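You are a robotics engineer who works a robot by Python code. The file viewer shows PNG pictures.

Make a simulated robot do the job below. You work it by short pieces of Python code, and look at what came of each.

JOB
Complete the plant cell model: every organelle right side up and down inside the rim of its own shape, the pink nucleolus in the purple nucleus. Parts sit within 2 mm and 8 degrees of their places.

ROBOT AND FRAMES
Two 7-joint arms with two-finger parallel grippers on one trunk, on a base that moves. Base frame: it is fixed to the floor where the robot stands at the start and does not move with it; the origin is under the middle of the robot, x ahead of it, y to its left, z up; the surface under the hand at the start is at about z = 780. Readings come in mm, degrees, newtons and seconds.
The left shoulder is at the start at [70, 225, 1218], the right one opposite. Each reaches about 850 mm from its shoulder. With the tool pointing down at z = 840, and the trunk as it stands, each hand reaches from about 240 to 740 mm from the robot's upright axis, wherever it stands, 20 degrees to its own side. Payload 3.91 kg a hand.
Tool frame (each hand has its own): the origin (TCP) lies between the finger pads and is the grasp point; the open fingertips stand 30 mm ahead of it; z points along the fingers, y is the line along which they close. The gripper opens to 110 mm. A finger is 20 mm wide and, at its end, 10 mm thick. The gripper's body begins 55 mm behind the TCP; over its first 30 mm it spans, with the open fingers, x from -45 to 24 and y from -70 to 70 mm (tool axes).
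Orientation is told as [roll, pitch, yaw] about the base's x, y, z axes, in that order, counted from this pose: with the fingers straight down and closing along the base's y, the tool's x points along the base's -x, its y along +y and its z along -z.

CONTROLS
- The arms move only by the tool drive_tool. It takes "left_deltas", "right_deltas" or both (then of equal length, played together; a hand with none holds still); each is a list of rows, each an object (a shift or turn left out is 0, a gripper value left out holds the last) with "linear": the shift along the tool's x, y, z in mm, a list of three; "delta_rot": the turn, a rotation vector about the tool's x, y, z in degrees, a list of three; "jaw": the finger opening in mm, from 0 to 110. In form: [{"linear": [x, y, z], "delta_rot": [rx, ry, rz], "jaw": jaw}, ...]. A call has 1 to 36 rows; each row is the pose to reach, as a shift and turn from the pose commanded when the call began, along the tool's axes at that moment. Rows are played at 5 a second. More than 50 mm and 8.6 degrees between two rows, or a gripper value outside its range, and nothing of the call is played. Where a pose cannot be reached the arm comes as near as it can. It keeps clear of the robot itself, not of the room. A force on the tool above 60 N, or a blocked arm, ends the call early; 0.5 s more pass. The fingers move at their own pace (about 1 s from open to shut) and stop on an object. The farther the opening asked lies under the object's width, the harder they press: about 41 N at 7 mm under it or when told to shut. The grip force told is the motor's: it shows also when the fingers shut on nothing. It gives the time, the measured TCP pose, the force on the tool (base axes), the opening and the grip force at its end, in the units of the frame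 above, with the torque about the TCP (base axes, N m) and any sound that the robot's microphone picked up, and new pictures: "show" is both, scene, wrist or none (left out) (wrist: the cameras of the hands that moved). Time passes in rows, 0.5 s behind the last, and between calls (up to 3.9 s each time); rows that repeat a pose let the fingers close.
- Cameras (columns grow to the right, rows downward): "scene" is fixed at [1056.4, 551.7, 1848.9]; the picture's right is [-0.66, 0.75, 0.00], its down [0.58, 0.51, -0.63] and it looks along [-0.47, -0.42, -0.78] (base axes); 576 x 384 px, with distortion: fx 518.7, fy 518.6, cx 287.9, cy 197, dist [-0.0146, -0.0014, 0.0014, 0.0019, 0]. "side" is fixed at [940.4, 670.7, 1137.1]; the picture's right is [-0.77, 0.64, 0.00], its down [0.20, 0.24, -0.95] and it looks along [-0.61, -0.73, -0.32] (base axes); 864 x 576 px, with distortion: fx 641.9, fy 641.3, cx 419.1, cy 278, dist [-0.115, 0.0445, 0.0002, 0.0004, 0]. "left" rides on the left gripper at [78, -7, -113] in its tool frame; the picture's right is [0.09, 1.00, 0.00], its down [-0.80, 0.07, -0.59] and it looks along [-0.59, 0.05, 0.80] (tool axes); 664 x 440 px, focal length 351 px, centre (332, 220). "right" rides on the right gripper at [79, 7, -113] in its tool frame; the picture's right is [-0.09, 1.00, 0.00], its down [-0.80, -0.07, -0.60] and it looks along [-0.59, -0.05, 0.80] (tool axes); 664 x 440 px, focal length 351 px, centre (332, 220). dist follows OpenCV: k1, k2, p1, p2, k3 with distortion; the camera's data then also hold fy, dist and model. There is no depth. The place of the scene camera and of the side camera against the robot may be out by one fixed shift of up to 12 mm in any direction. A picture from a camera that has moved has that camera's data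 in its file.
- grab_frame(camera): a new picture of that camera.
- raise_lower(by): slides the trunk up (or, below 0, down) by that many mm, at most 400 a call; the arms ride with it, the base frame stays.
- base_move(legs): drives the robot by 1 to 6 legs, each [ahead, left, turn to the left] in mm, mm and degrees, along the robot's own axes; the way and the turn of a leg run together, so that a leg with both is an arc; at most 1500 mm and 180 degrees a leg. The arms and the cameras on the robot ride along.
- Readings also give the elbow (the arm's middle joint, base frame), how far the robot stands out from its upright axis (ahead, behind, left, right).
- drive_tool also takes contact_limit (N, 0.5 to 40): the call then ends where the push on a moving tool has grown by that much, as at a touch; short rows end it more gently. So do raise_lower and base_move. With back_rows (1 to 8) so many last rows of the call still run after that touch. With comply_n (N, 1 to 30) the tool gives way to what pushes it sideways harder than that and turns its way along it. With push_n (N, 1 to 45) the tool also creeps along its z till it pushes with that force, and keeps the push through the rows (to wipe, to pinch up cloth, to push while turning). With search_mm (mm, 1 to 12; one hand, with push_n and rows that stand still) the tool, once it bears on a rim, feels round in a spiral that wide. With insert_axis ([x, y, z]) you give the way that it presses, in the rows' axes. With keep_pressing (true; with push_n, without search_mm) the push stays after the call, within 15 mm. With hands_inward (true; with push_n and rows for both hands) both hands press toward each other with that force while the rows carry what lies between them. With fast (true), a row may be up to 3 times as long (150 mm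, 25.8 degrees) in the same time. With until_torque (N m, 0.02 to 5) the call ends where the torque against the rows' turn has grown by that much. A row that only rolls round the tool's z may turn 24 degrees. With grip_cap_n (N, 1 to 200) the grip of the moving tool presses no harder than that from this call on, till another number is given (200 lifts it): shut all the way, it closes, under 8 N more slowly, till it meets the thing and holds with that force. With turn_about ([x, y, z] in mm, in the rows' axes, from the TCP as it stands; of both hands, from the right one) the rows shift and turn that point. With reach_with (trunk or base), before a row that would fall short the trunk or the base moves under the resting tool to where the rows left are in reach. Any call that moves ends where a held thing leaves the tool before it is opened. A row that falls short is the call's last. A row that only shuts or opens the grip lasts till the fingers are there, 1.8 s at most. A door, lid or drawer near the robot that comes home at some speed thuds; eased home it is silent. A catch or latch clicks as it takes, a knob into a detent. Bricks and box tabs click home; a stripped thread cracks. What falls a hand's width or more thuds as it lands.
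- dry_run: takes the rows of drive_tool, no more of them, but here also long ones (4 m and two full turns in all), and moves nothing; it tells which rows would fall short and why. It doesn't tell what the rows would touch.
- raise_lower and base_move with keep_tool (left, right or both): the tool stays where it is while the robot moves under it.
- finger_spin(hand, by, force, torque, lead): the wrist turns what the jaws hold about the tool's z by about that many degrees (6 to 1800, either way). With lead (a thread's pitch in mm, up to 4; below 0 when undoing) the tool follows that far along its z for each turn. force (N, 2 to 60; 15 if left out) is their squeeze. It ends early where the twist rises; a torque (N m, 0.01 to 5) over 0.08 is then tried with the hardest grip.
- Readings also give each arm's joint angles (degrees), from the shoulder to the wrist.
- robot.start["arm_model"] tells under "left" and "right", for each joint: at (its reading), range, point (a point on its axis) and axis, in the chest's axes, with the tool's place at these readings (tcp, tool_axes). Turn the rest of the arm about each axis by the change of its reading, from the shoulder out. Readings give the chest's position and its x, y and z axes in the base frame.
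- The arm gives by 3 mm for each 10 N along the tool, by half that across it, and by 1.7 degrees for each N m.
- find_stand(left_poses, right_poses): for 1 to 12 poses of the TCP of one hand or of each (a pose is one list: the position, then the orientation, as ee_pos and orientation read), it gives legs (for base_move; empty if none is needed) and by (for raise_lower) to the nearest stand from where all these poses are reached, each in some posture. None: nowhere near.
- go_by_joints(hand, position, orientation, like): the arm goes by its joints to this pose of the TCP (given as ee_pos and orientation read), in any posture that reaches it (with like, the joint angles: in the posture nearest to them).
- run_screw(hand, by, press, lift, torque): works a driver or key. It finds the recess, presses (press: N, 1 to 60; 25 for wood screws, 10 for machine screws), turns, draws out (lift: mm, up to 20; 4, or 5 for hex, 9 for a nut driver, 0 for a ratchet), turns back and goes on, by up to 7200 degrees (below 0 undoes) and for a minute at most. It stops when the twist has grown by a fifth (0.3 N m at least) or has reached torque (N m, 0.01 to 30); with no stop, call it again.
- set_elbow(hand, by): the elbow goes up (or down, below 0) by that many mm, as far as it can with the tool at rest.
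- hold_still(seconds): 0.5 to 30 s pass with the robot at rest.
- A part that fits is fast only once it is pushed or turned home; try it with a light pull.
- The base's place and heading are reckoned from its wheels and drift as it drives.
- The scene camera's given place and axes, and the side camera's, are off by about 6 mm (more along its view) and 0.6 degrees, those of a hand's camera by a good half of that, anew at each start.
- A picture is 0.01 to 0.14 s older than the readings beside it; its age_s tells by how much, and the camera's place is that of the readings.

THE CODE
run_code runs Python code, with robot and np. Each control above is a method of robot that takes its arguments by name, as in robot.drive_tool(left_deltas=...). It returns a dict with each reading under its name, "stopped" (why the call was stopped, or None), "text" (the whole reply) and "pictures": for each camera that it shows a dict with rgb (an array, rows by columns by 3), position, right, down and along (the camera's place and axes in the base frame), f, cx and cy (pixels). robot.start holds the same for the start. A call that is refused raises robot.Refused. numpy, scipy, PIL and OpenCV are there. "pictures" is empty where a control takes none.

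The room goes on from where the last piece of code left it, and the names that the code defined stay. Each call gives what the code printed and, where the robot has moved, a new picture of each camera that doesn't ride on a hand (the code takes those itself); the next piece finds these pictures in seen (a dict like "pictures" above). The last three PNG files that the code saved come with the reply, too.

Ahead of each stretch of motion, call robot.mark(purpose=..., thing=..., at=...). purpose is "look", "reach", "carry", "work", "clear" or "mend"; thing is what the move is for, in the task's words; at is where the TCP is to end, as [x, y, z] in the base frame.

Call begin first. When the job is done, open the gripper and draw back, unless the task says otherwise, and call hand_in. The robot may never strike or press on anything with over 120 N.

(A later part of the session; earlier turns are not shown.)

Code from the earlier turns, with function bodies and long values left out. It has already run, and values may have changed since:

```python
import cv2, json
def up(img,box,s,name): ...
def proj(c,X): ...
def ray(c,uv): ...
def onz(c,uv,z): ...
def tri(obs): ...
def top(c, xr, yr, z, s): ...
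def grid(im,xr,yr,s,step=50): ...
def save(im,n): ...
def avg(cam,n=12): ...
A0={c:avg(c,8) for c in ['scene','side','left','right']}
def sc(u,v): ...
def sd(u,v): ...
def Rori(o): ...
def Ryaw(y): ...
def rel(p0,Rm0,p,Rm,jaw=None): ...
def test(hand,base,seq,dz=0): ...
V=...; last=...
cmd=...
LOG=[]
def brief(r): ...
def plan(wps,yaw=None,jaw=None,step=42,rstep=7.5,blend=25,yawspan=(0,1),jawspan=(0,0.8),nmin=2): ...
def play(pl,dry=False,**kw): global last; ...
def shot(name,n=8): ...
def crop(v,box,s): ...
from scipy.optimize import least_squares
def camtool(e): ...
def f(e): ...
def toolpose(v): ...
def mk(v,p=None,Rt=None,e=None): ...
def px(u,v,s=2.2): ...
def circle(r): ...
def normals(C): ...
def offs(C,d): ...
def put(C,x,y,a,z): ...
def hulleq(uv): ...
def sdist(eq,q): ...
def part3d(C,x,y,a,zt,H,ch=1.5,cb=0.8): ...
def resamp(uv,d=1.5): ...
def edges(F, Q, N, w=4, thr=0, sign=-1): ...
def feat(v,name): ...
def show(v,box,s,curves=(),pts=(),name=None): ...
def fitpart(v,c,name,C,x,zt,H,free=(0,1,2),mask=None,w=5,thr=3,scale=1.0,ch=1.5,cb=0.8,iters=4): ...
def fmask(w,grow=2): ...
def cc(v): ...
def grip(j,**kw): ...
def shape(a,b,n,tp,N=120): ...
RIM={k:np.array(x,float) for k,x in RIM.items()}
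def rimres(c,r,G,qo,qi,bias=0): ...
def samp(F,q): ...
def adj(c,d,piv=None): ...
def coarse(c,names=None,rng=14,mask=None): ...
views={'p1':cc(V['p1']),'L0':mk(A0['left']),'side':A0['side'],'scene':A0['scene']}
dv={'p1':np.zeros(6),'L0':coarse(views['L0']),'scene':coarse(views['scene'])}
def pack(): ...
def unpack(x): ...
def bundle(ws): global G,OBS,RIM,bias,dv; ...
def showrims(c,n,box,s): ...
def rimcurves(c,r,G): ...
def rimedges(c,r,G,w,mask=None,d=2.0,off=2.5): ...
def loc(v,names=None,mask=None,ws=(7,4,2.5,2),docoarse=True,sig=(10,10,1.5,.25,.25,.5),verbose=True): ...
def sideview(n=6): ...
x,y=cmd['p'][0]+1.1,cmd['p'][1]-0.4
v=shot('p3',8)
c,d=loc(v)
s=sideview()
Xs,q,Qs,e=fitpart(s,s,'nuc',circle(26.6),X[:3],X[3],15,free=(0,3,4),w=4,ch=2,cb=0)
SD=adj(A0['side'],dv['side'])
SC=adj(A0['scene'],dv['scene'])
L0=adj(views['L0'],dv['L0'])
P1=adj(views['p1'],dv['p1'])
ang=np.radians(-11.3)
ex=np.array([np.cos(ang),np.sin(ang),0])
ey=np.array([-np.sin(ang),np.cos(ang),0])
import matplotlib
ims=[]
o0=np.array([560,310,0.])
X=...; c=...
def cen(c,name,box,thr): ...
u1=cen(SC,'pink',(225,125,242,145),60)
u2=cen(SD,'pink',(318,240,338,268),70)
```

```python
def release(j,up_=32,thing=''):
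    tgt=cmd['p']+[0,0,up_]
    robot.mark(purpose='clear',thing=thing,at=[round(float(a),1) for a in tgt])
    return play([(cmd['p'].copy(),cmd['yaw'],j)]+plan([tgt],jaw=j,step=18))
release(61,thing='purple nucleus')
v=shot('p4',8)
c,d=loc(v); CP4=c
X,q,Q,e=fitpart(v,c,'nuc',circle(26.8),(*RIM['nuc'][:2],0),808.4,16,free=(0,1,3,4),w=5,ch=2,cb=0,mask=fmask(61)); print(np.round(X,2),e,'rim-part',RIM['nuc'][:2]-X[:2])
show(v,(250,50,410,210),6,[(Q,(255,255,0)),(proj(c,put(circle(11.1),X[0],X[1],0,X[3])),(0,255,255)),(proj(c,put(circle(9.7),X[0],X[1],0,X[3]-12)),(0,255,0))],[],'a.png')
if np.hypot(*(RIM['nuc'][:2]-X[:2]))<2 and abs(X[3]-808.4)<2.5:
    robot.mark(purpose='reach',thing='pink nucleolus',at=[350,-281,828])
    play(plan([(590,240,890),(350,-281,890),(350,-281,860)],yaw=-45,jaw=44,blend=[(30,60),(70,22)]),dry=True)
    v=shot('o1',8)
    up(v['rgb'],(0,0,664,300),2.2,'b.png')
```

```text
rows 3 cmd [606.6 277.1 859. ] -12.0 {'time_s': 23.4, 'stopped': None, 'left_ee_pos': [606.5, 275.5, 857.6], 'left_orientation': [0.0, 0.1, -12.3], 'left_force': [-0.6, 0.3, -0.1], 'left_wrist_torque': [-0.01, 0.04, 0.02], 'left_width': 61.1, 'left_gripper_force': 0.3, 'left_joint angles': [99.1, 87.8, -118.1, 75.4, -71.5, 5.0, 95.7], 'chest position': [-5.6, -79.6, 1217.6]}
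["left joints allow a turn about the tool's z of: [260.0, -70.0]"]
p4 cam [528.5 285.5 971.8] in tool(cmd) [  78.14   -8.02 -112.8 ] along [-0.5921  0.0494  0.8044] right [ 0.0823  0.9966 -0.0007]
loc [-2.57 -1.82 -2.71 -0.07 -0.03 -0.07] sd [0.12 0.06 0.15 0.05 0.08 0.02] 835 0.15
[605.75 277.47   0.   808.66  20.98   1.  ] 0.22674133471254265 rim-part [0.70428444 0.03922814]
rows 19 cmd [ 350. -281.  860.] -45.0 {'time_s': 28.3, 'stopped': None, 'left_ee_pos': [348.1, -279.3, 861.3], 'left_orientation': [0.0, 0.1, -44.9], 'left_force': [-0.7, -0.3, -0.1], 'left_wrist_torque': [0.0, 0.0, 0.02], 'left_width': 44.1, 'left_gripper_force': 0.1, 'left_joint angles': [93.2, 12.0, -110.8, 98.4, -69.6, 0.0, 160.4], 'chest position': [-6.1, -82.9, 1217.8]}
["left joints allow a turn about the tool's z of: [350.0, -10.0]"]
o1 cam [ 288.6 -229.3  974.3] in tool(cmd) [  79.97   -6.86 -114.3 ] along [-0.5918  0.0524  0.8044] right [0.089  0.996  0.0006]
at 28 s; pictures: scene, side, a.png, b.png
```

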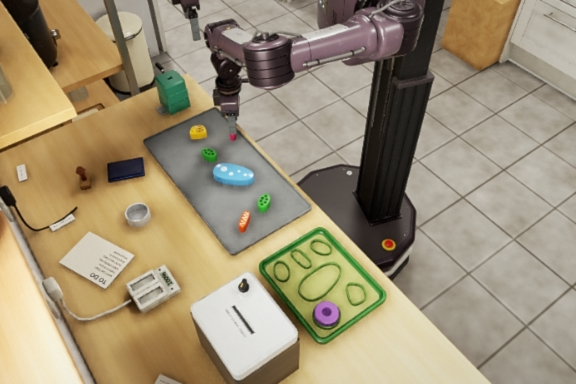

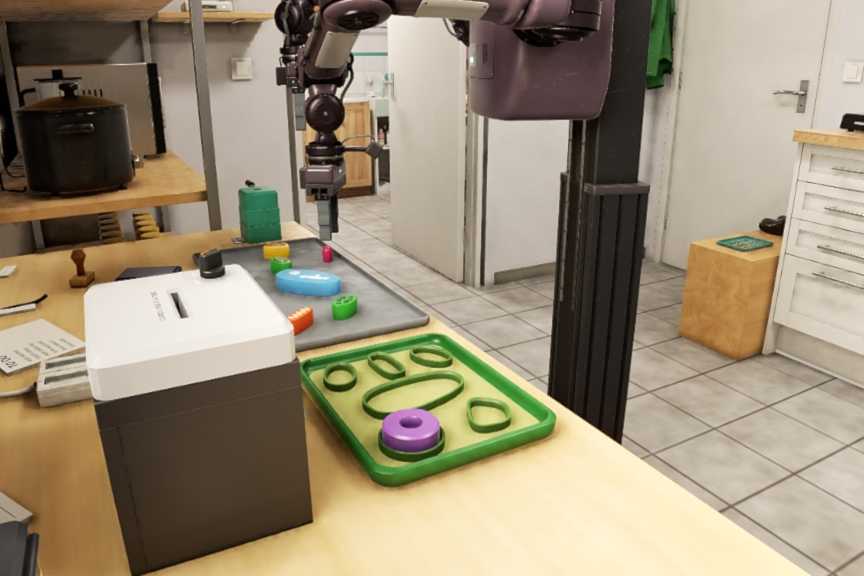

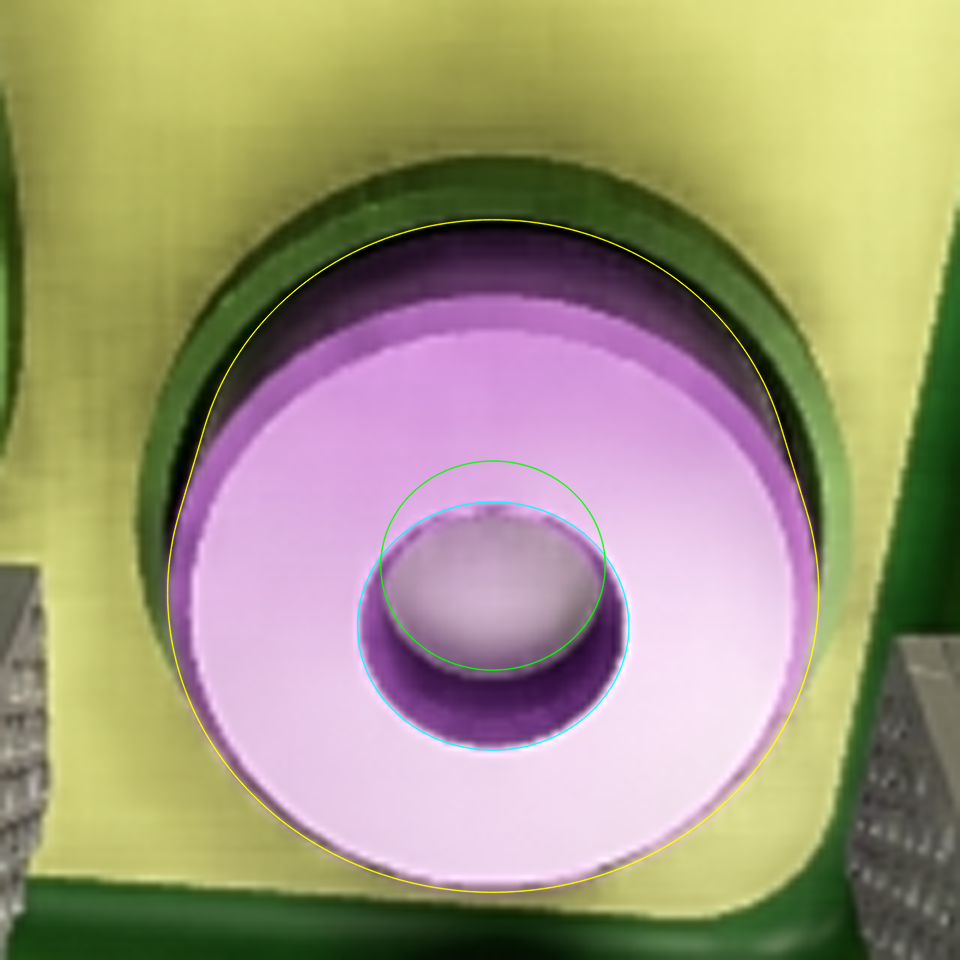

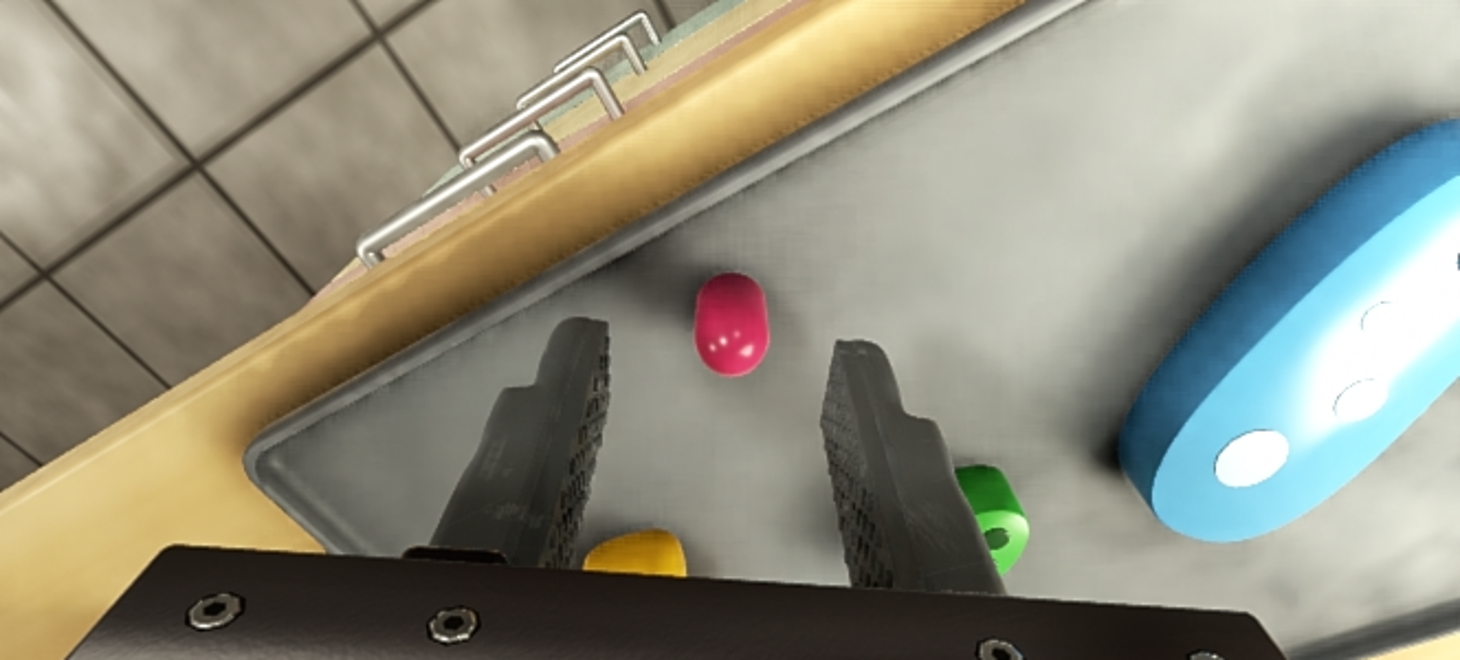

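```python
def peg3d(x,y,zb,R,H,Hd,cb=1.0):
    L=[put(circle(R-cb)[::3],x,y,0,zb),put(circle(R)[::3],x,y,0,zb+cb)]
    for t in np.radians([0,12,24,36,48,60,72,85]): L.append(put(circle(R*np.cos(t))[::3],x,y,0,zb+H-Hd+Hd*np.sin(t)))
    return np.vstack(L)
def fitgen(v,c,name,model3d,X,free,mask=None,ws=(8,5,3,2.5),thr=4):
    X=np.array(X,float); free=list(free)
    for w in ws:
        Q=resamp(proj(c,model3d(*X)),1.0); q,ok,g=edges(feat(v,name),Q,normals(Q),w,thr)
        if mask is not None: ok&=~mask[np.clip(np.round(q[:,1]).astype(int),0,439),np.clip(np.round(q[:,0]).astype(int),0,663)]
        def f(y):
            Y=X.copy(); Y[free]=y; return sdist(hulleq(proj(c,model3d(*Y))),q[ok])
        o=least_squares(f,X[free],loss='cauchy',f_scale=0.5 if w<4 else 1.5,x_scale='jac'); X[free]=o.x
    return X,q[ok],resamp(proj(c,model3d(*X))),round(float(np.median(np.abs(o.fun))),2)
v=V['o1']
X,q,Q,e=fitgen(v,cc(v),'pink',peg3d,[352,-283,780.8,8.7,28,8],(0,1,3,4,5)); print(np.round(X,2),e)
Xs,qs,Qs,e=fitgen(SD,SD,'pink',peg3d,[350,-280,781,8.7,28,8],(0,2,3,4),ws=(3,2,2)); print(np.round(Xs,2),e)
save(np.hstack([show(v,(300,115,365,180),9,[(Q,(255,255,0))],[(q,(0,255,0))]),show(SD,(308,235,347,274),15,[(Qs,(255,255,0))],[(qs,(0,255,0))])]),'a.png')
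PEG=X
```

```text
[ 356.68 -283.08  780.8     8.96   30.01   12.32] 0.08
[ 350.32 -280.    782.16    8.31   27.78    8.  ] 0.07
at 28 s; pictures: a.png
```

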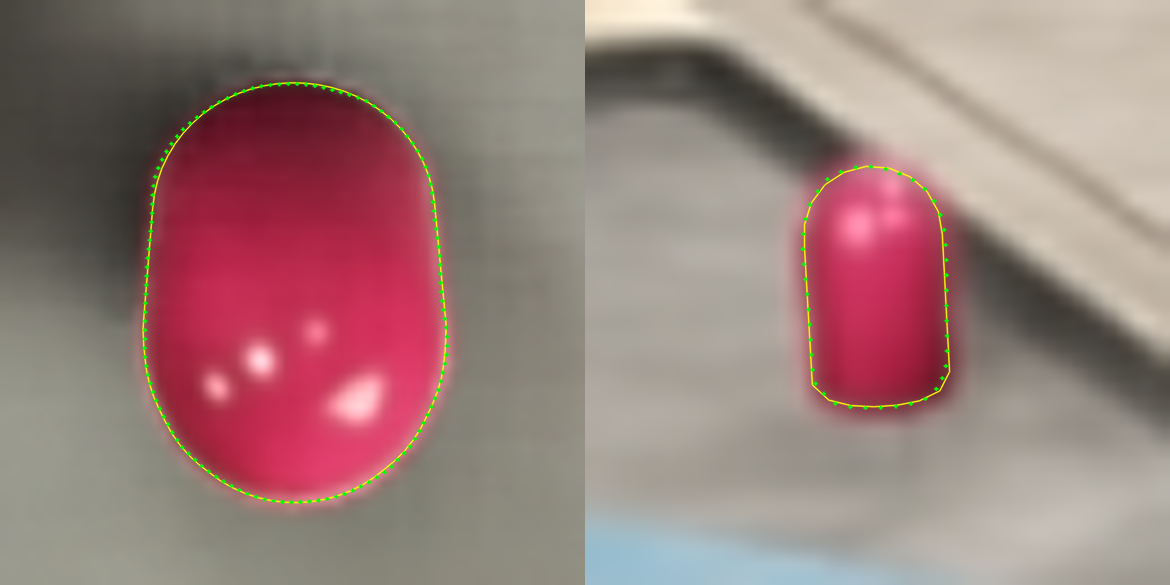

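```python
robot.mark(purpose='reach',thing='pink nucleolus',at=[356.7,-283.1,824.2])
r=play(plan([(356.7,-283.1,844),(356.7,-283.1,824.2)],step=9,blend=9),contact_limit=5)
v=shot('o2')
X,q,Q,e=fitgen(v,cc(v),'pink',peg3d,[356.7,-283.1,780.8,8.9,29,10],(0,1,3,4,5),mask=fmask(44)); print(np.round(X,2),e,len(q))
show(v,(230,100,430,230),4,[(Q,(255,255,0))],[(q,(0,255,0))],'a.png')
if r['stopped'] is None and np.hypot(X[0]-356.7,X[1]+283.1)<2.5 and e<0.3 and len(q)>100:
    grip(0,grip_cap_n=18)
    v=shot('o3')
    X,q,Q,e=fitgen(v,cc(v),'pink',peg3d,X,(0,1,2),mask=fmask(last['left_width'],1)); print(np.round(X,2),e,len(q))
    show(v,(270,115,390,215),8,[(Q,(255,255,0))],[(q,(0,255,0))],'b.png')
```

```text
rows 8 cmd [ 356.7 -283.1  824.2] -45.0 {'time_s': 30.6, 'stopped': None, 'left_ee_pos': [357.8, -281.9, 825.0], 'left_orientation': [-0.1, 0.1, -44.9], 'left_force': [0.0, -0.1, -1.7], 'left_wrist_torque': [-0.02, 0.0, -0.03], 'left_width': 44.1, 'left_gripper_force': 0.1, 'left_joint angles': [89.2, 11.0, -113.4, 93.7, -66.5, -2.4, 157.0], 'chest position': [-6.1, -83.0, 1217.8]}
["left joints allow a turn about the tool's z of: [350.0, -20.0]"]
o2 cam [ 297.2 -230.2  938.1] in tool(cmd) [  79.48   -4.67 -113.9 ] along [-0.5913  0.0526  0.8047] right [0.0893 0.996  0.0005]
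[ 355.48 -284.04  780.8     9.01   30.85   14.88] 0.09 160
rows 1 cmd [ 356.7 -283.1  824.2] -45.0 {'time_s': 32.8, 'stopped': None, 'left_ee_pos': [356.9, -282.6, 825.0], 'left_orientation': [0.2, 0.1, -45.5], 'left_force': [-0.1, 0.5, -0.6], 'left_wrist_torque': [-0.01, 0.0, -0.03], 'left_width': 16.7, 'left_gripper_force': 15.8, 'left_joint angles': [89.3, 10.8, -113.3, 93.5, -66.8, -2.3, 156.5], 'chest position': [-6.1, -83.1, 1217.8]}
["left joints allow a turn about the tool's z of: [350.0, -20.0]"]
o3 cam [ 298.3 -230.2  940.1] in tool(cmd) [  78.7    -3.89 -115.9 ] along [-0.5907  0.0511  0.8052] right [ 0.0804  0.9968 -0.0043]
[ 355.97 -282.32  781.13    9.01   30.85   14.88] 0.15 86
at 33 s; pictures: scene, side, a.png, b.png
```

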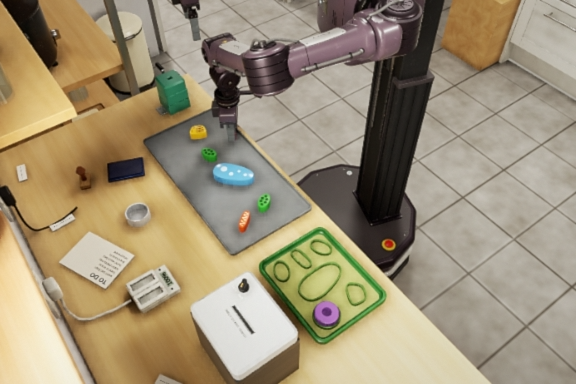

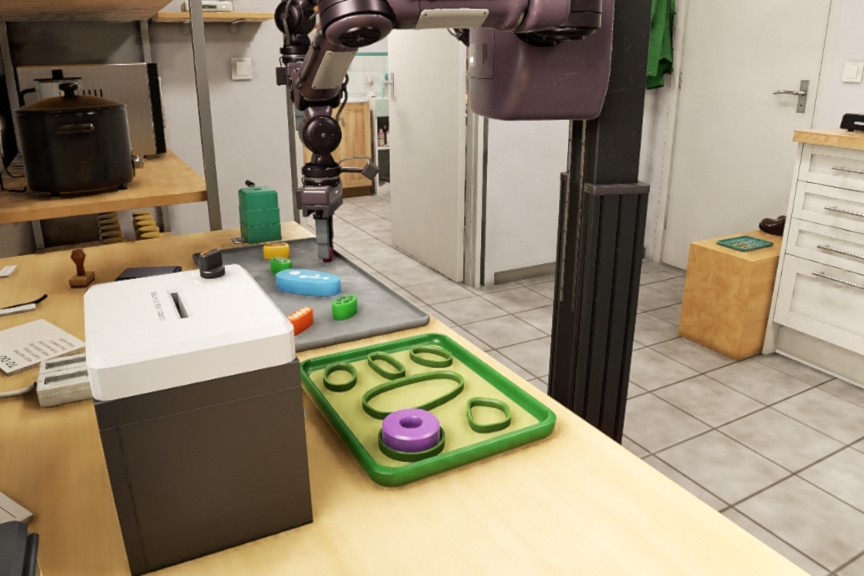

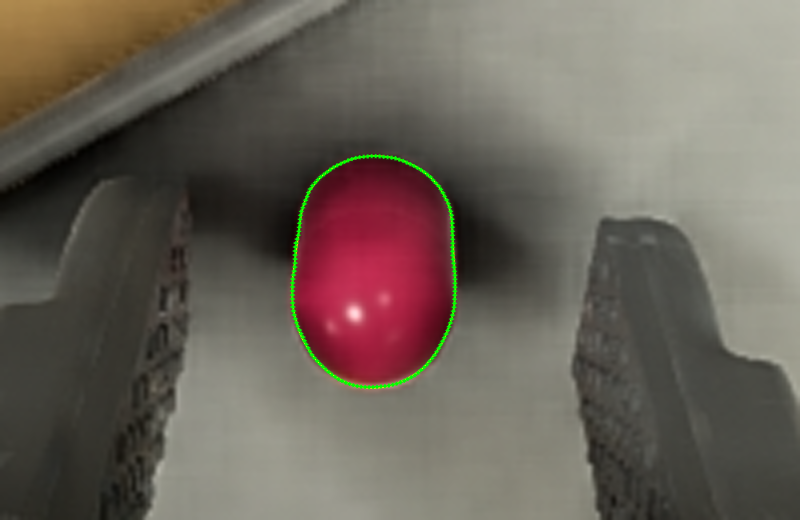

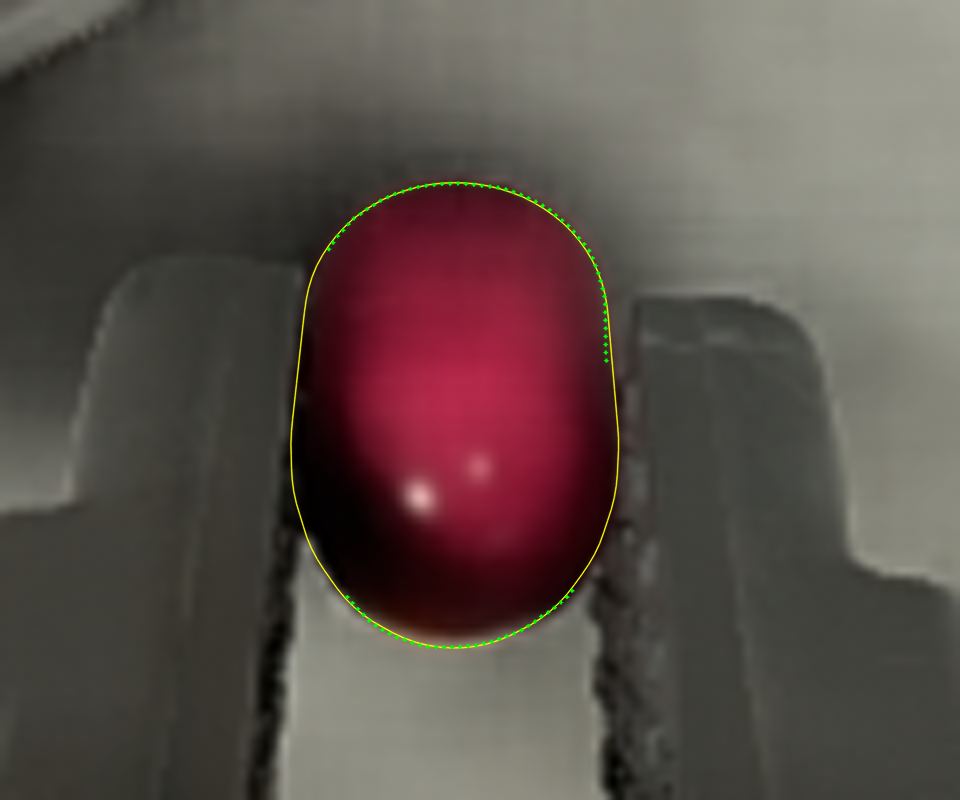

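```python
PEG=X.copy()
robot.mark(purpose='carry',thing='pink nucleolus',at=[607,277,842])
play(plan([(356.7,-283.1,892),(607.2,277.1,892),(607.2,277.1,861)],yaw=-20,blend=[(45,100),(80,22)],yawspan=(0.08,0.92)),dry=True)
v=shot('o4',10)
c,d=loc(v); C4=c
X,q,Q,e=fitgen(v,c,'pink',lambda *a:peg3d(*a),[*(cmd['p']+d[:3]-[0.5,0,43.1]),*PEG[3:]],(0,1),mask=fmask(17,1),ws=(4,3,2.5)); print(np.round(X,2),e,len(q))
show(v,(260,70,400,210),6,[(Q,(255,255,0)),(proj(c,put(circle(11.1),605.75,277.47,0,808.6)),(0,255,255)),(proj(c,put(circle(24.8),605.75,277.47,0,808.6)),(0,255,255))],[(q,(0,255,0))],'a.png')
s=sideview(8)
show(s,(375,385,450,455),12,[(resamp(proj(s,peg3d(*X))),(255,255,0)),(proj(s,put(circle(11.1),605.75,277.47,0,808.6)),(0,255,255))],[],'b.png');
```

```text
rows 20 cmd [607.2 277.1 861. ] -20.0 {'time_s': 37.9, 'stopped': None, 'left_ee_pos': [608.1, 277.7, 860.5], 'left_orientation': [-0.2, -0.1, -20.2], 'left_force': [-0.1, 0.0, 0.6], 'left_wrist_torque': [0.0, 0.02, -0.04], 'left_width': 16.7, 'left_gripper_force': 16.1, 'left_joint angles': [98.3, 88.1, -116.7, 75.1, -72.0, 5.1, 87.1], 'chest position': [-5.4, -79.0, 1217.5]}
["left joints allow a turn about the tool's z of: [260.0, -80.0]"]
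o4 cam [531.9 300.4 974. ] in tool(cmd) [  78.73   -3.86 -113.  ] along [-0.5928  0.0464  0.8041] right [0.0845 0.9964 0.0047]
loc [-1.99  0.72 -2.61 -0.1  -0.12 -0.19] sd [0.14 0.06 0.16 0.06 0.08 0.03] 920 0.15
[604.31 278.11 815.29   9.01  30.85  14.88] 0.17 87
at 38 s; pictures: scene, side, a.png, b.png
```

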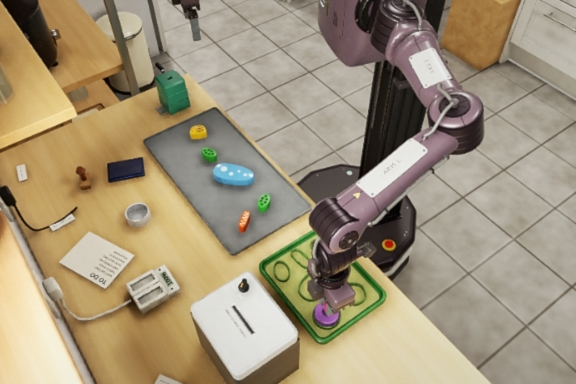

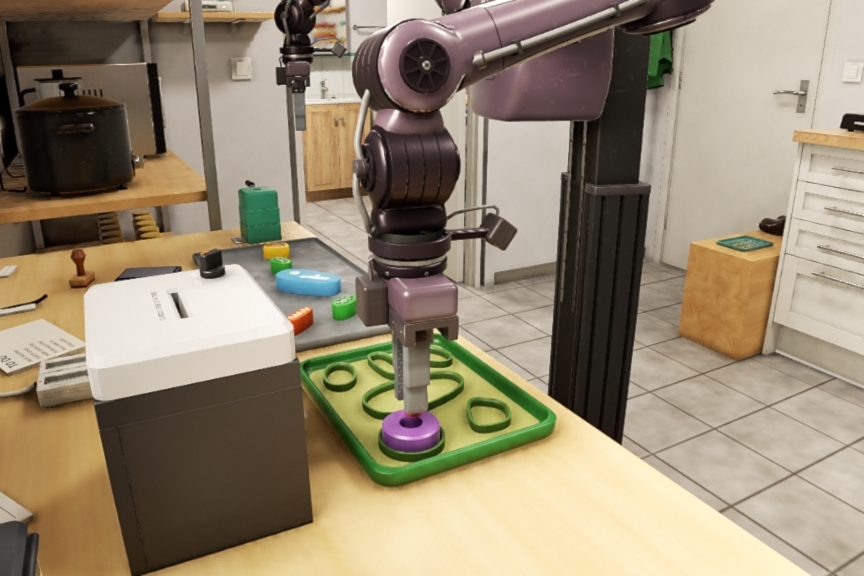

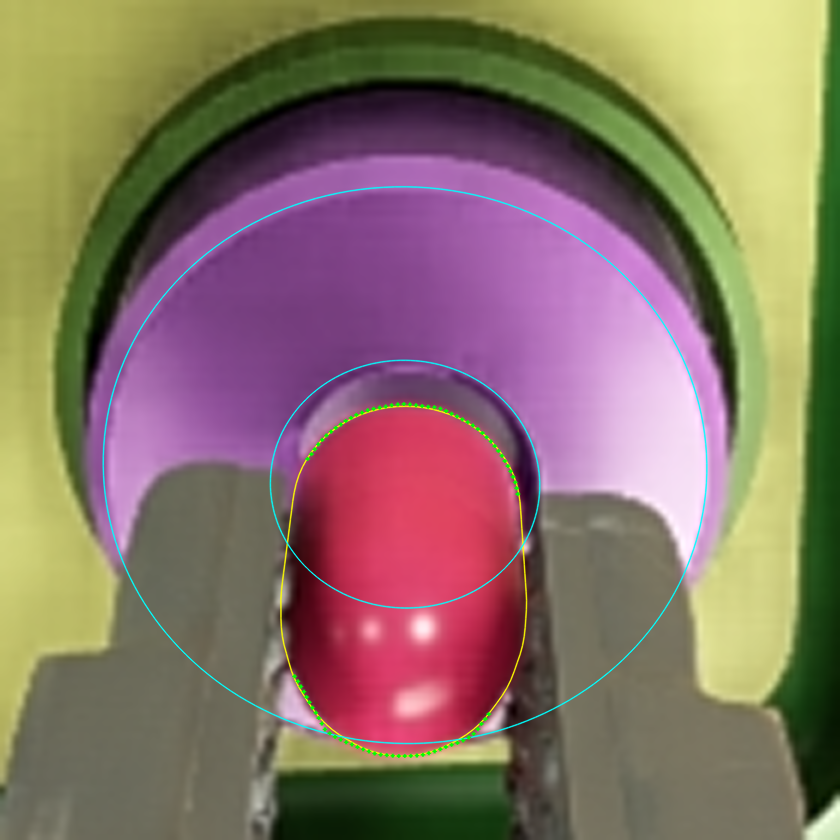

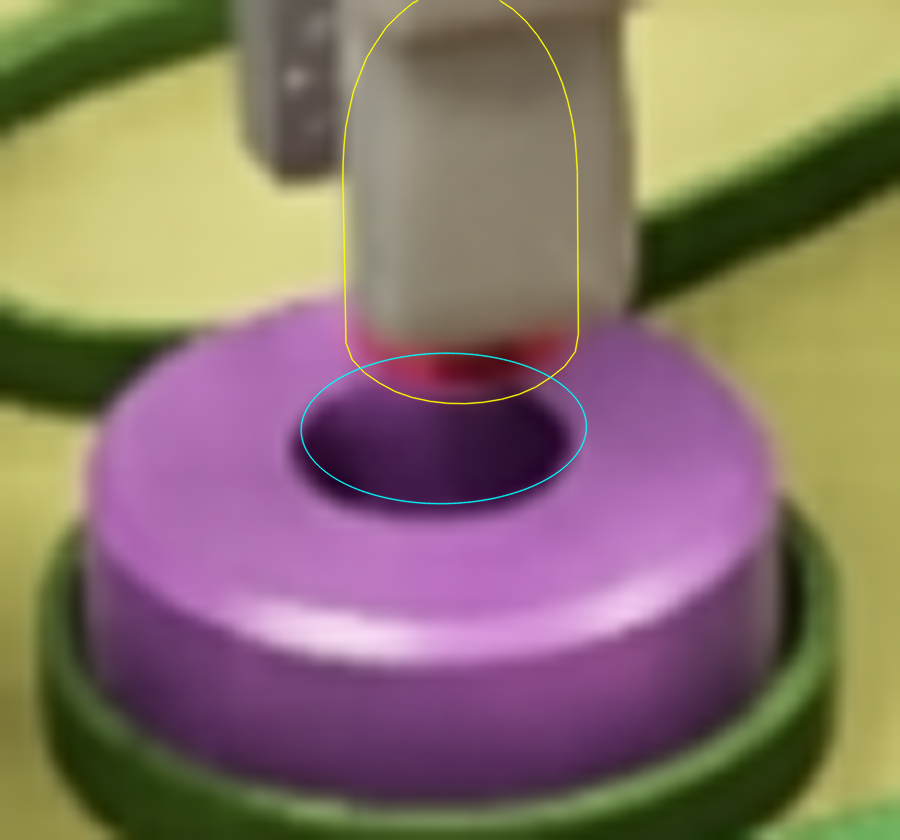

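```python
x,y=cmd['p'][0]+2.1,cmd['p'][1]-0.8
r=play([(np.array([x,y,z]),cmd['yaw'],None) for z in(859,855,851,847,843,839.5)],contact_limit=6)
v=shot('o5',8)
c,d=loc(v)
X,q,Q,e=fitgen(v,c,'pink',peg3d,[*(cmd['p']+d[:3]-[0.5,0,43.1]),*PEG[3:]],(0,1),mask=fmask(17,1),ws=(4,3,2.5)); print(np.round(X,2),e,len(q))
a=show(v,(270,100,390,220),5,[(Q,(255,255,0)),(proj(c,put(circle(11.1),605.75,277.47,0,808.6)),(0,255,255))],[])
s=sideview(6)
b=show(s,(375,385,450,460),8,[(proj(s,put(circle(11.1),605.75,277.47,0,808.6)),(0,255,255))],[]);
save(np.hstack([a,b]),'a.png')
```

```text
time_s: 39.9
left_ee_pos: [611.7, 278.5, 841.4]
left_orientation: [-0.2, -0.1, -20.2]
left_force: [-1.3, -0.5, 1.3]
left_wrist_torque: [0.0, 0.01, 0.03]
left_width: 16.7
left_gripper_force: 16.0
left_joint angles: [95.1, 86.0, -118.0, 73.1, -67.8, 7.0, 87.8]
left_elbow: [340.8, 324.8, 1208.8]
right_ee_pos: [260.5, -519.7, 1031.9]
right_orientation: [0.0, 0.2, -29.6]
right_force: [0.4, -0.8, -1.0]
right_wrist_torque: [0.02, 0.01, 0.0]
right_width: 110.2
right_gripper_force: 0.0
right_joint angles: [-36.0, 139.4, 34.6, 113.5, -61.6, 29.3, 150.8]
right_elbow: [-19.7, -548.9, 1397.3]
left joints allow a turn about the tool's z of: [260.0, -80.0]
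trunk travel left (down, up): [-712.0, 228.0]
robot x, y, heading: [-10.5, -80.6, -29.5]
stands out: [503.0, 265.0, 677.0, 490.0]
chest position: [-5.6, -79.2, 1217.4]
chest axes: [[0.87, -0.493, -0.0031], [0.493, 0.87, -0.0012], [0.0033, -0.0005, 1.0]]
stopped in row 6 (left hand): the force on the tool changed by as much as was asked; the commanded pose now lies on the row's line, as far along as the tool got
rows 6 cmd [611.7 278.5 841.4] -20.2 {'time_s': 39.9, 'stopped': "stopped in row 6 (left hand): the force on the tool changed by as much as was asked; the commanded pose now lies on the row's line, as far along as the tool got", 'left_ee_pos': [611.7, 278.5, 841.4], 'left_orientation': [-0.2, -0.1, -20.2], 'left_force': [-1.3, -0.5, 1.3], 'left_wrist_torque': [0.0, 0.01, 0.03], 'left_width': 16.7, 'left_gripper_force': 16.0, 'left_joint angles': [95.1, 86.0, -118.0, 73.1, -67.8, 7.0, 87.8], 'chest position': [-5.6, -79.2, 1217.4]}
["left joints allow a turn about the tool's z of: [260.0, -80.0]", "stopped in row 6 (left hand): the force on the tool changed by as much as was asked; the commanded pose now lies on the row's line, as far along as the tool got"]
o5 cam [535.8 298.6 954.6] in tool(cmd) [  77.97   -7.74 -113.31] along [-0.5912  0.0522  0.8048] right [ 0.0876  0.9961 -0.0001]
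loc [-3.34 -1.25 -2.42 -0.2   0.01 -0.2 ] sd [0.1  0.04 0.14 0.05 0.07 0.02] 904 0.18
[607.4  277.61 795.88   9.01  30.85  14.88] 0.18 62
at 40 s; pictures: scene, side, a.png
```

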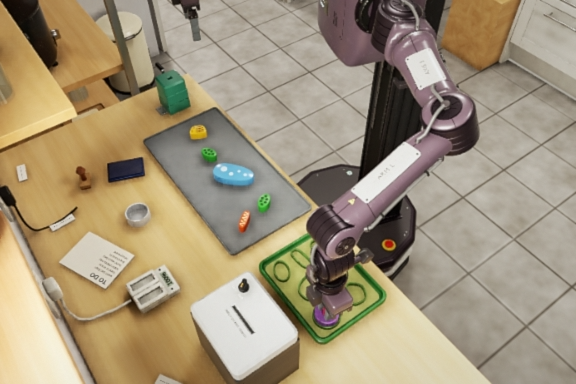

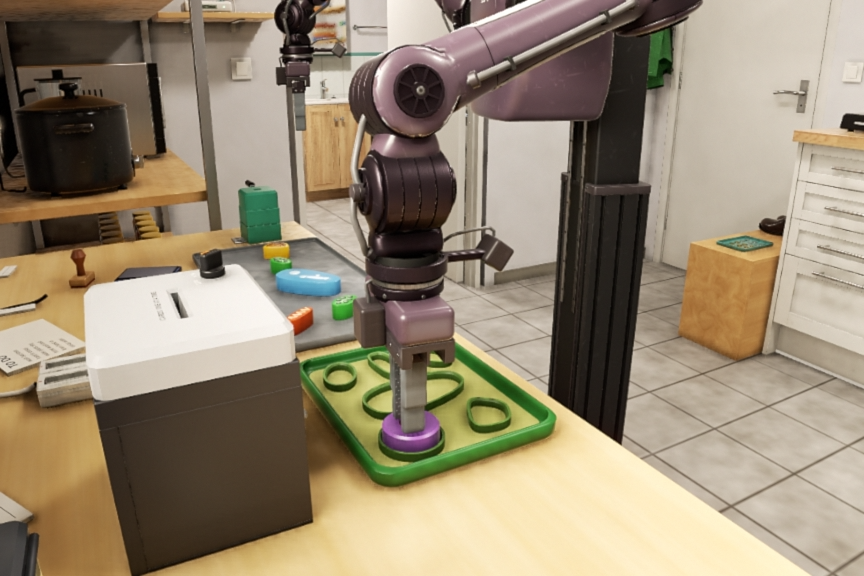

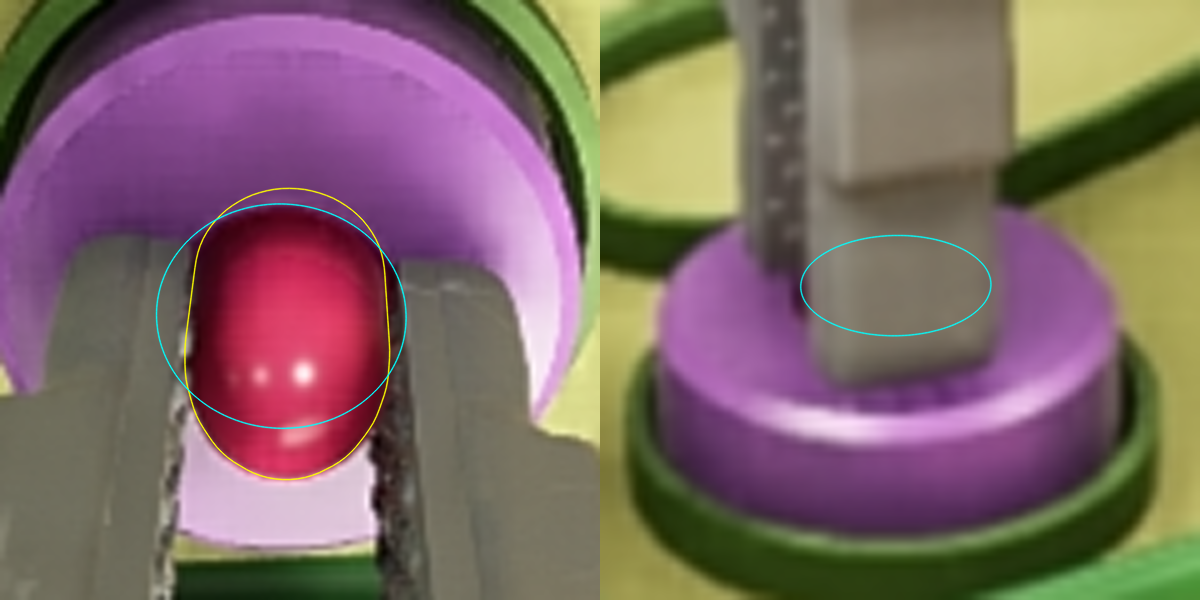

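```python
cmd.update(p=np.array([x,y,841.0]),R=Ryaw(-20),yaw=-20.)
def play(pl,dry=False,**kw):
    global last
    rows=[rel(cmd['p'],cmd['R'],p,Ryaw(y),j) for p,y,j in pl]
    if dry:
        t=robot.dry_run(left_deltas=rows)['text']
        if not t.startswith('every'): raise Exception(t)
    r=robot.drive_tool(left_deltas=rows,**kw); last=r
    p,y,j=pl[-1]
    if r['stopped'] is not None:
        import re
        m=re.search(r'row (\d+)',r['stopped']); k=int(m.group(1))-1 if m else len(pl)-1
        a=pl[k-1][0] if k>0 else cmd['p']; b,y,j=pl[k]; u=(b-a)/max(np.linalg.norm(b-a),1e-9)
        p=a+u*((np.array(r['left_ee_pos'])-[1,1,0.4]-a)@u)
    cmd.update(p=np.array(p,float),R=Ryaw(y),yaw=y)
    if j is not None: cmd['jaw']=j
    LOG.append((dict(cmd),brief(r)))
    print('rows',len(rows),'cmd',np.round(cmd['p'],1),round(float(cmd['yaw']),1),list(brief(r).values())[:-1])
    extra=[l for l in r['text'].split('\n') if not l.startswith(('time_s','left_','right_','trunk','robot x','stands','chest','stopped'))]
    if extra: print(extra)
    return r
SH={k:RIM[k][3:]+[0.3,0.3,0,0] for k in RIM}; SH['chl']=(SH['chA']+SH['chB'])/2
def pm(x,y,ang,zt,H,a,b,n,tp,ch=2.0,cb=1.5): return part3d(shape(a,b,n,tp),x,y,ang,zt,H,ch,cb)
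T0=mk(V['t0'])
EST={}
for nm,k,c,x0 in [('vac','vac',T0,(458,-175,-64)),('vac','vac',SC,(458,-175,-64)),('gol','gol',SC,(410,-370,47)),('gol','gol',T0,(410,-370,47)),('ch2','chl',T0,(448,-278,103)),('ch2','chl',SC,(448,-278,103)),
                  ('mit','mit',SC,(547,-38,26)),('mit','mit',T0,(547,-38,26)),('mit','mit',L0,(547,-38,26)),('ch1','chl',SC,(470,-38,20)),('ch1','chl',L0,(470,-38,20))]:
    X,q,Q,e=fitgen(c,c,k,pm,[*x0,806,24,*SH[k]],(0,1,2),ws=(5,3,2,2)); print(nm,np.round(X[:3],1),e,len(q)); EST[nm]=X
```

```text
vac [ 458.8 -173.   -64.6] 0.3 188
vac [ 454.  -170.9  -62.5] 0.16 103
gol [ 405.8 -368.2   52.9] 0.07 50
gol [ 409.8 -371.3   52.5] 0.35 133
ch2 [ 450.9 -278.4   99.7] 0.25 114
ch2 [ 446.7 -276.6   97.6] 0.12 47
mit [545.2 -39.   23.9] 0.32 53
mit [550.9 -38.6  25. ] 0.35 121
mit [545.8 -38.4  26.9] 0.33 123
ch1 [469.6 -42.4  20. ] 0.08 50
ch1 [469.5 -42.4  21.7] 0.14 136
at 40 s; pictures: none, as the robot has not moved
```

```python
release(28,34,thing='pink nucleolus')
v=shot('o6',6); c,d=loc(v)
a=show(v,(260,60,400,200),5,[],[])
s=sideview(6); b=show(s,(375,385,445,455),10,[],[]); save(np.hstack([a,b]),'a.png')
def u2(a): return np.array([np.cos(np.radians(a)),np.sin(np.radians(a))])
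g=np.array([459.5,-173.5])+13*u2(-64)
robot.mark(purpose='reach',thing='blue vacuole',at=[round(g[0],1),round(g[1],1),823])
play(plan([(598,245,895),(*g,890),(*g,858)],yaw=-64,jaw=78,blend=[(25,60),(70,24)],yawspan=(0.06,0.95)),dry=True)
v=shot('v1',8)
X,q,Q,e=fitgen(v,cc(v),'vac',pm,[459.5,-173.5,-64,805.3,24,*SH['vac']],(0,1,2,3),mask=fmask(78),ws=(12,8,4,2.5)); print(np.round(X,2),e,len(q))
X2,q,Q,e=fitgen(v,cc(v),'vac',pm,np.r_[X[:3],805.3,X[4:]],(0,1,2,5,6,7,8),mask=fmask(78),ws=(4,2.5)); print(np.round(X2,2),e,len(q))
show(v,(180,0,490,260),3.4,[(Q,(255,255,0))],[(q,(255,0,0))],'b.png');
```

```text
rows 3 cmd [609.3 276.3 875. ] -20.0 [41.4, None, [611.2, 279.5, 875.5], [-0.3, 0.0, -20.1], [0.5, 0.2, 0.2], [-0.02, 0.02, 0.03], 27.6, 0.0, [98.6, 88.3, -113.9, 74.8, -75.1, 4.4, 86.4]]
["left joints allow a turn about the tool's z of: [260.0, -80.0]"]
o6 cam [534.6 298.5 988.6] in tool(cmd) [  77.79   -4.69 -113.6 ] along [-0.5926  0.0496  0.8039] right [0.087  0.9962 0.0028]
loc [-2.09  0.85 -1.5  -0.19 -0.04 -0.29] sd [0.17 0.08 0.18 0.06 0.09 0.03] 897 0.14
rows 16 cmd [ 465.2 -185.2  858. ] -64.0 [45.6, None, [464.7, -183.0, 856.7], [0.1, -0.1, -64.1], [0.8, -0.8, -0.4], [-0.02, -0.01, -0.01], 78.1, 0.0, [94.2, 33.9, -112.9, 99.5, -69.1, -0.1, 120.4]]
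["left joints allow a turn about the tool's z of: [300.0, -50.0]"]
v1 cam [ 425.7 -116.   971.7] in tool(cmd) [  79.5    -5.17 -113.7 ] along [-0.5939  0.0515  0.8029] right [ 0.0855  0.9963 -0.0005]
[ 457.28 -172.64  -62.42  807.67   24.     55.65   26.65    2.51    0.17] 0.28 492
code17:4: RuntimeWarning: divide by zero encountered in power
  r=(np.abs(c)**n+np.abs(s)**n)**(-1/n); x,y=r*c,r*s
code17:4: RuntimeWarning: invalid value encountered in multiply
  r=(np.abs(c)**n+np.abs(s)**n)**(-1/n); x,y=r*c,r*s
code11:7: RuntimeWarning: invalid value encountered in subtract
  return n*np.sign(np.sum(n*(C-C.mean(0))))
numpy/_core/fromnumeric.py:86: RuntimeWarning: invalid value encountered in reduce
  return ufunc.reduce(obj, axis, dtype, out, **passkwargs)
Traceback (most recent call last):
  File "code30", line 12, in <module>
    X2,q,Q,e=fitgen(v,cc(v),'vac',pm,np.r_[X[:3],805.3,X[4:]],(0,1,2,5,6,7,8),mask=fmask(78),ws=(4,2.5)); print(np.round(X2,2),e,len(q))
             ~~~~~~^^^^^^^^^^^^^^^^^^^^^^^^^^^^^^^^^^^^^^^^^^^^^^^^^^^^^^^^^^^^^^^^^^^^^^^^^^^^^^^^^^^^^
  File "code25", line 13, in fitgen
    o=least_squares(f,X[free],loss='cauchy',f_scale=0.5 if w<4 else 1.5,x_scale='jac'); X[free]=o.x
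  File "code25", line 12, in f
    Y=X.copy(); Y[free]=y; return sdist(hulleq(proj(c,model3d(*Y))),q[ok])
                                        ~~~~~~^^^^^^^^^^^^^^^^^^^^^
  File "code11", line 12, in hulleq
    def hulleq(uv): return ConvexHull(uv).equations
                           ~~~~~~~~~~^^^^
ValueError: Points cannot contain NaN
at 46 s; pictures: scene, side, a.png
```

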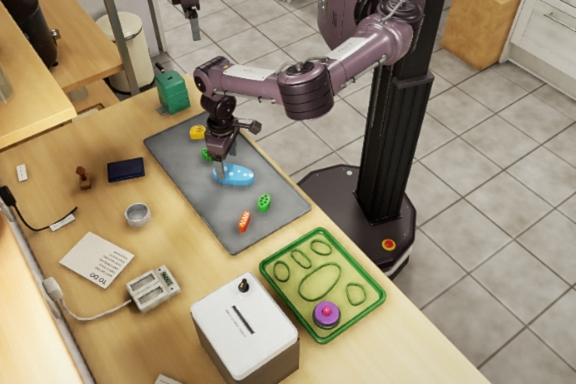

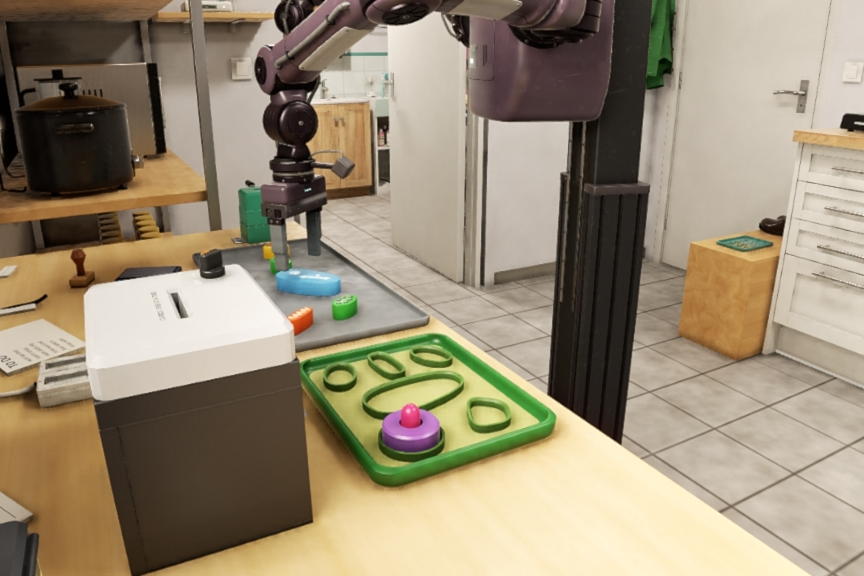

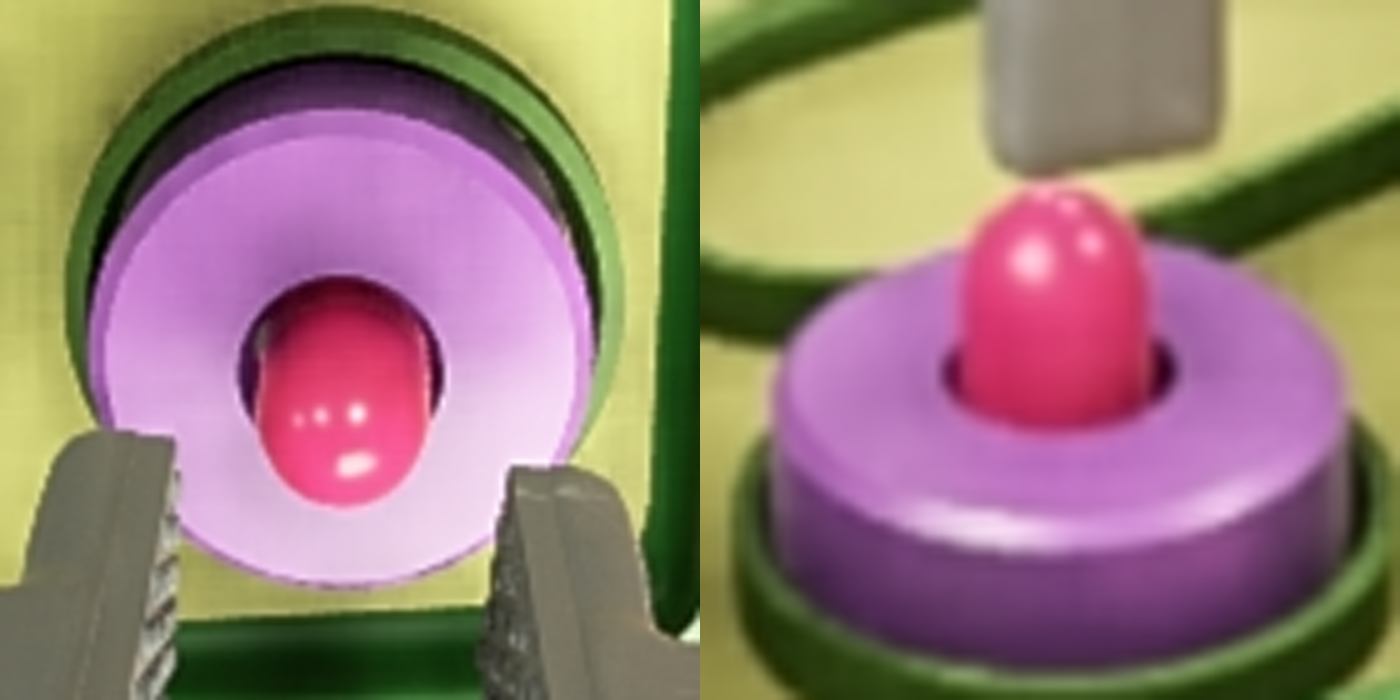

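```python
def fitgen(v,c,name,model3d,X,free,mask=None,ws=(8,5,3,2.5),thr=4):
    X=np.array(X,float); free=list(free); sc_=np.where(np.arange(len(X))>=7,0.05,1.0)[free]
    for w in ws:
        Q=resamp(proj(c,model3d(*X)),1.0); q,ok,g=edges(feat(v,name),Q,normals(Q),w,thr)
        if mask is not None: ok&=~mask[np.clip(np.round(q[:,1]).astype(int),0,mask.shape[0]-1),np.clip(np.round(q[:,0]).astype(int),0,mask.shape[1]-1)]
        def f(y):
            Y=X.copy(); Y[free]+=y*sc_; return sdist(hulleq(proj(c,model3d(*Y))),q[ok])
        o=least_squares(f,np.zeros(len(free)),loss='cauchy',f_scale=0.5 if w<4 else 1.5,max_nfev=30); X[free]+=o.x*sc_
    return X,q[ok],resamp(proj(c,model3d(*X))),round(float(np.median(np.abs(o.fun))),2)
def tops(c,X,ch=2.0):
    C=shape(*X[5:9]); return [(proj(c,put(C,*X[:3],X[3]-ch)),(0,255,0)),(proj(c,put(offs(C,-ch),*X[:3],X[3])),(255,0,255))]
v=V['v1']
X2,q,Q,e=fitgen(v,cc(v),'vac',pm,np.r_[X[:3],806.5,X[4:]],(0,1,2,5,6,7,8),mask=fmask(78),ws=(4,2.5)); print(np.round(X2,2),e,len(q))
show(v,(180,0,490,260),3.4,[(Q,(255,255,0))]+tops(cc(v),X2),[(q,(255,0,0))],'b.png');
```

```text
[ 457.98 -173.88  -62.46  806.5    24.     55.25   26.84    2.56    0.13] 0.12 492
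at 46 s; pictures: b.png
```

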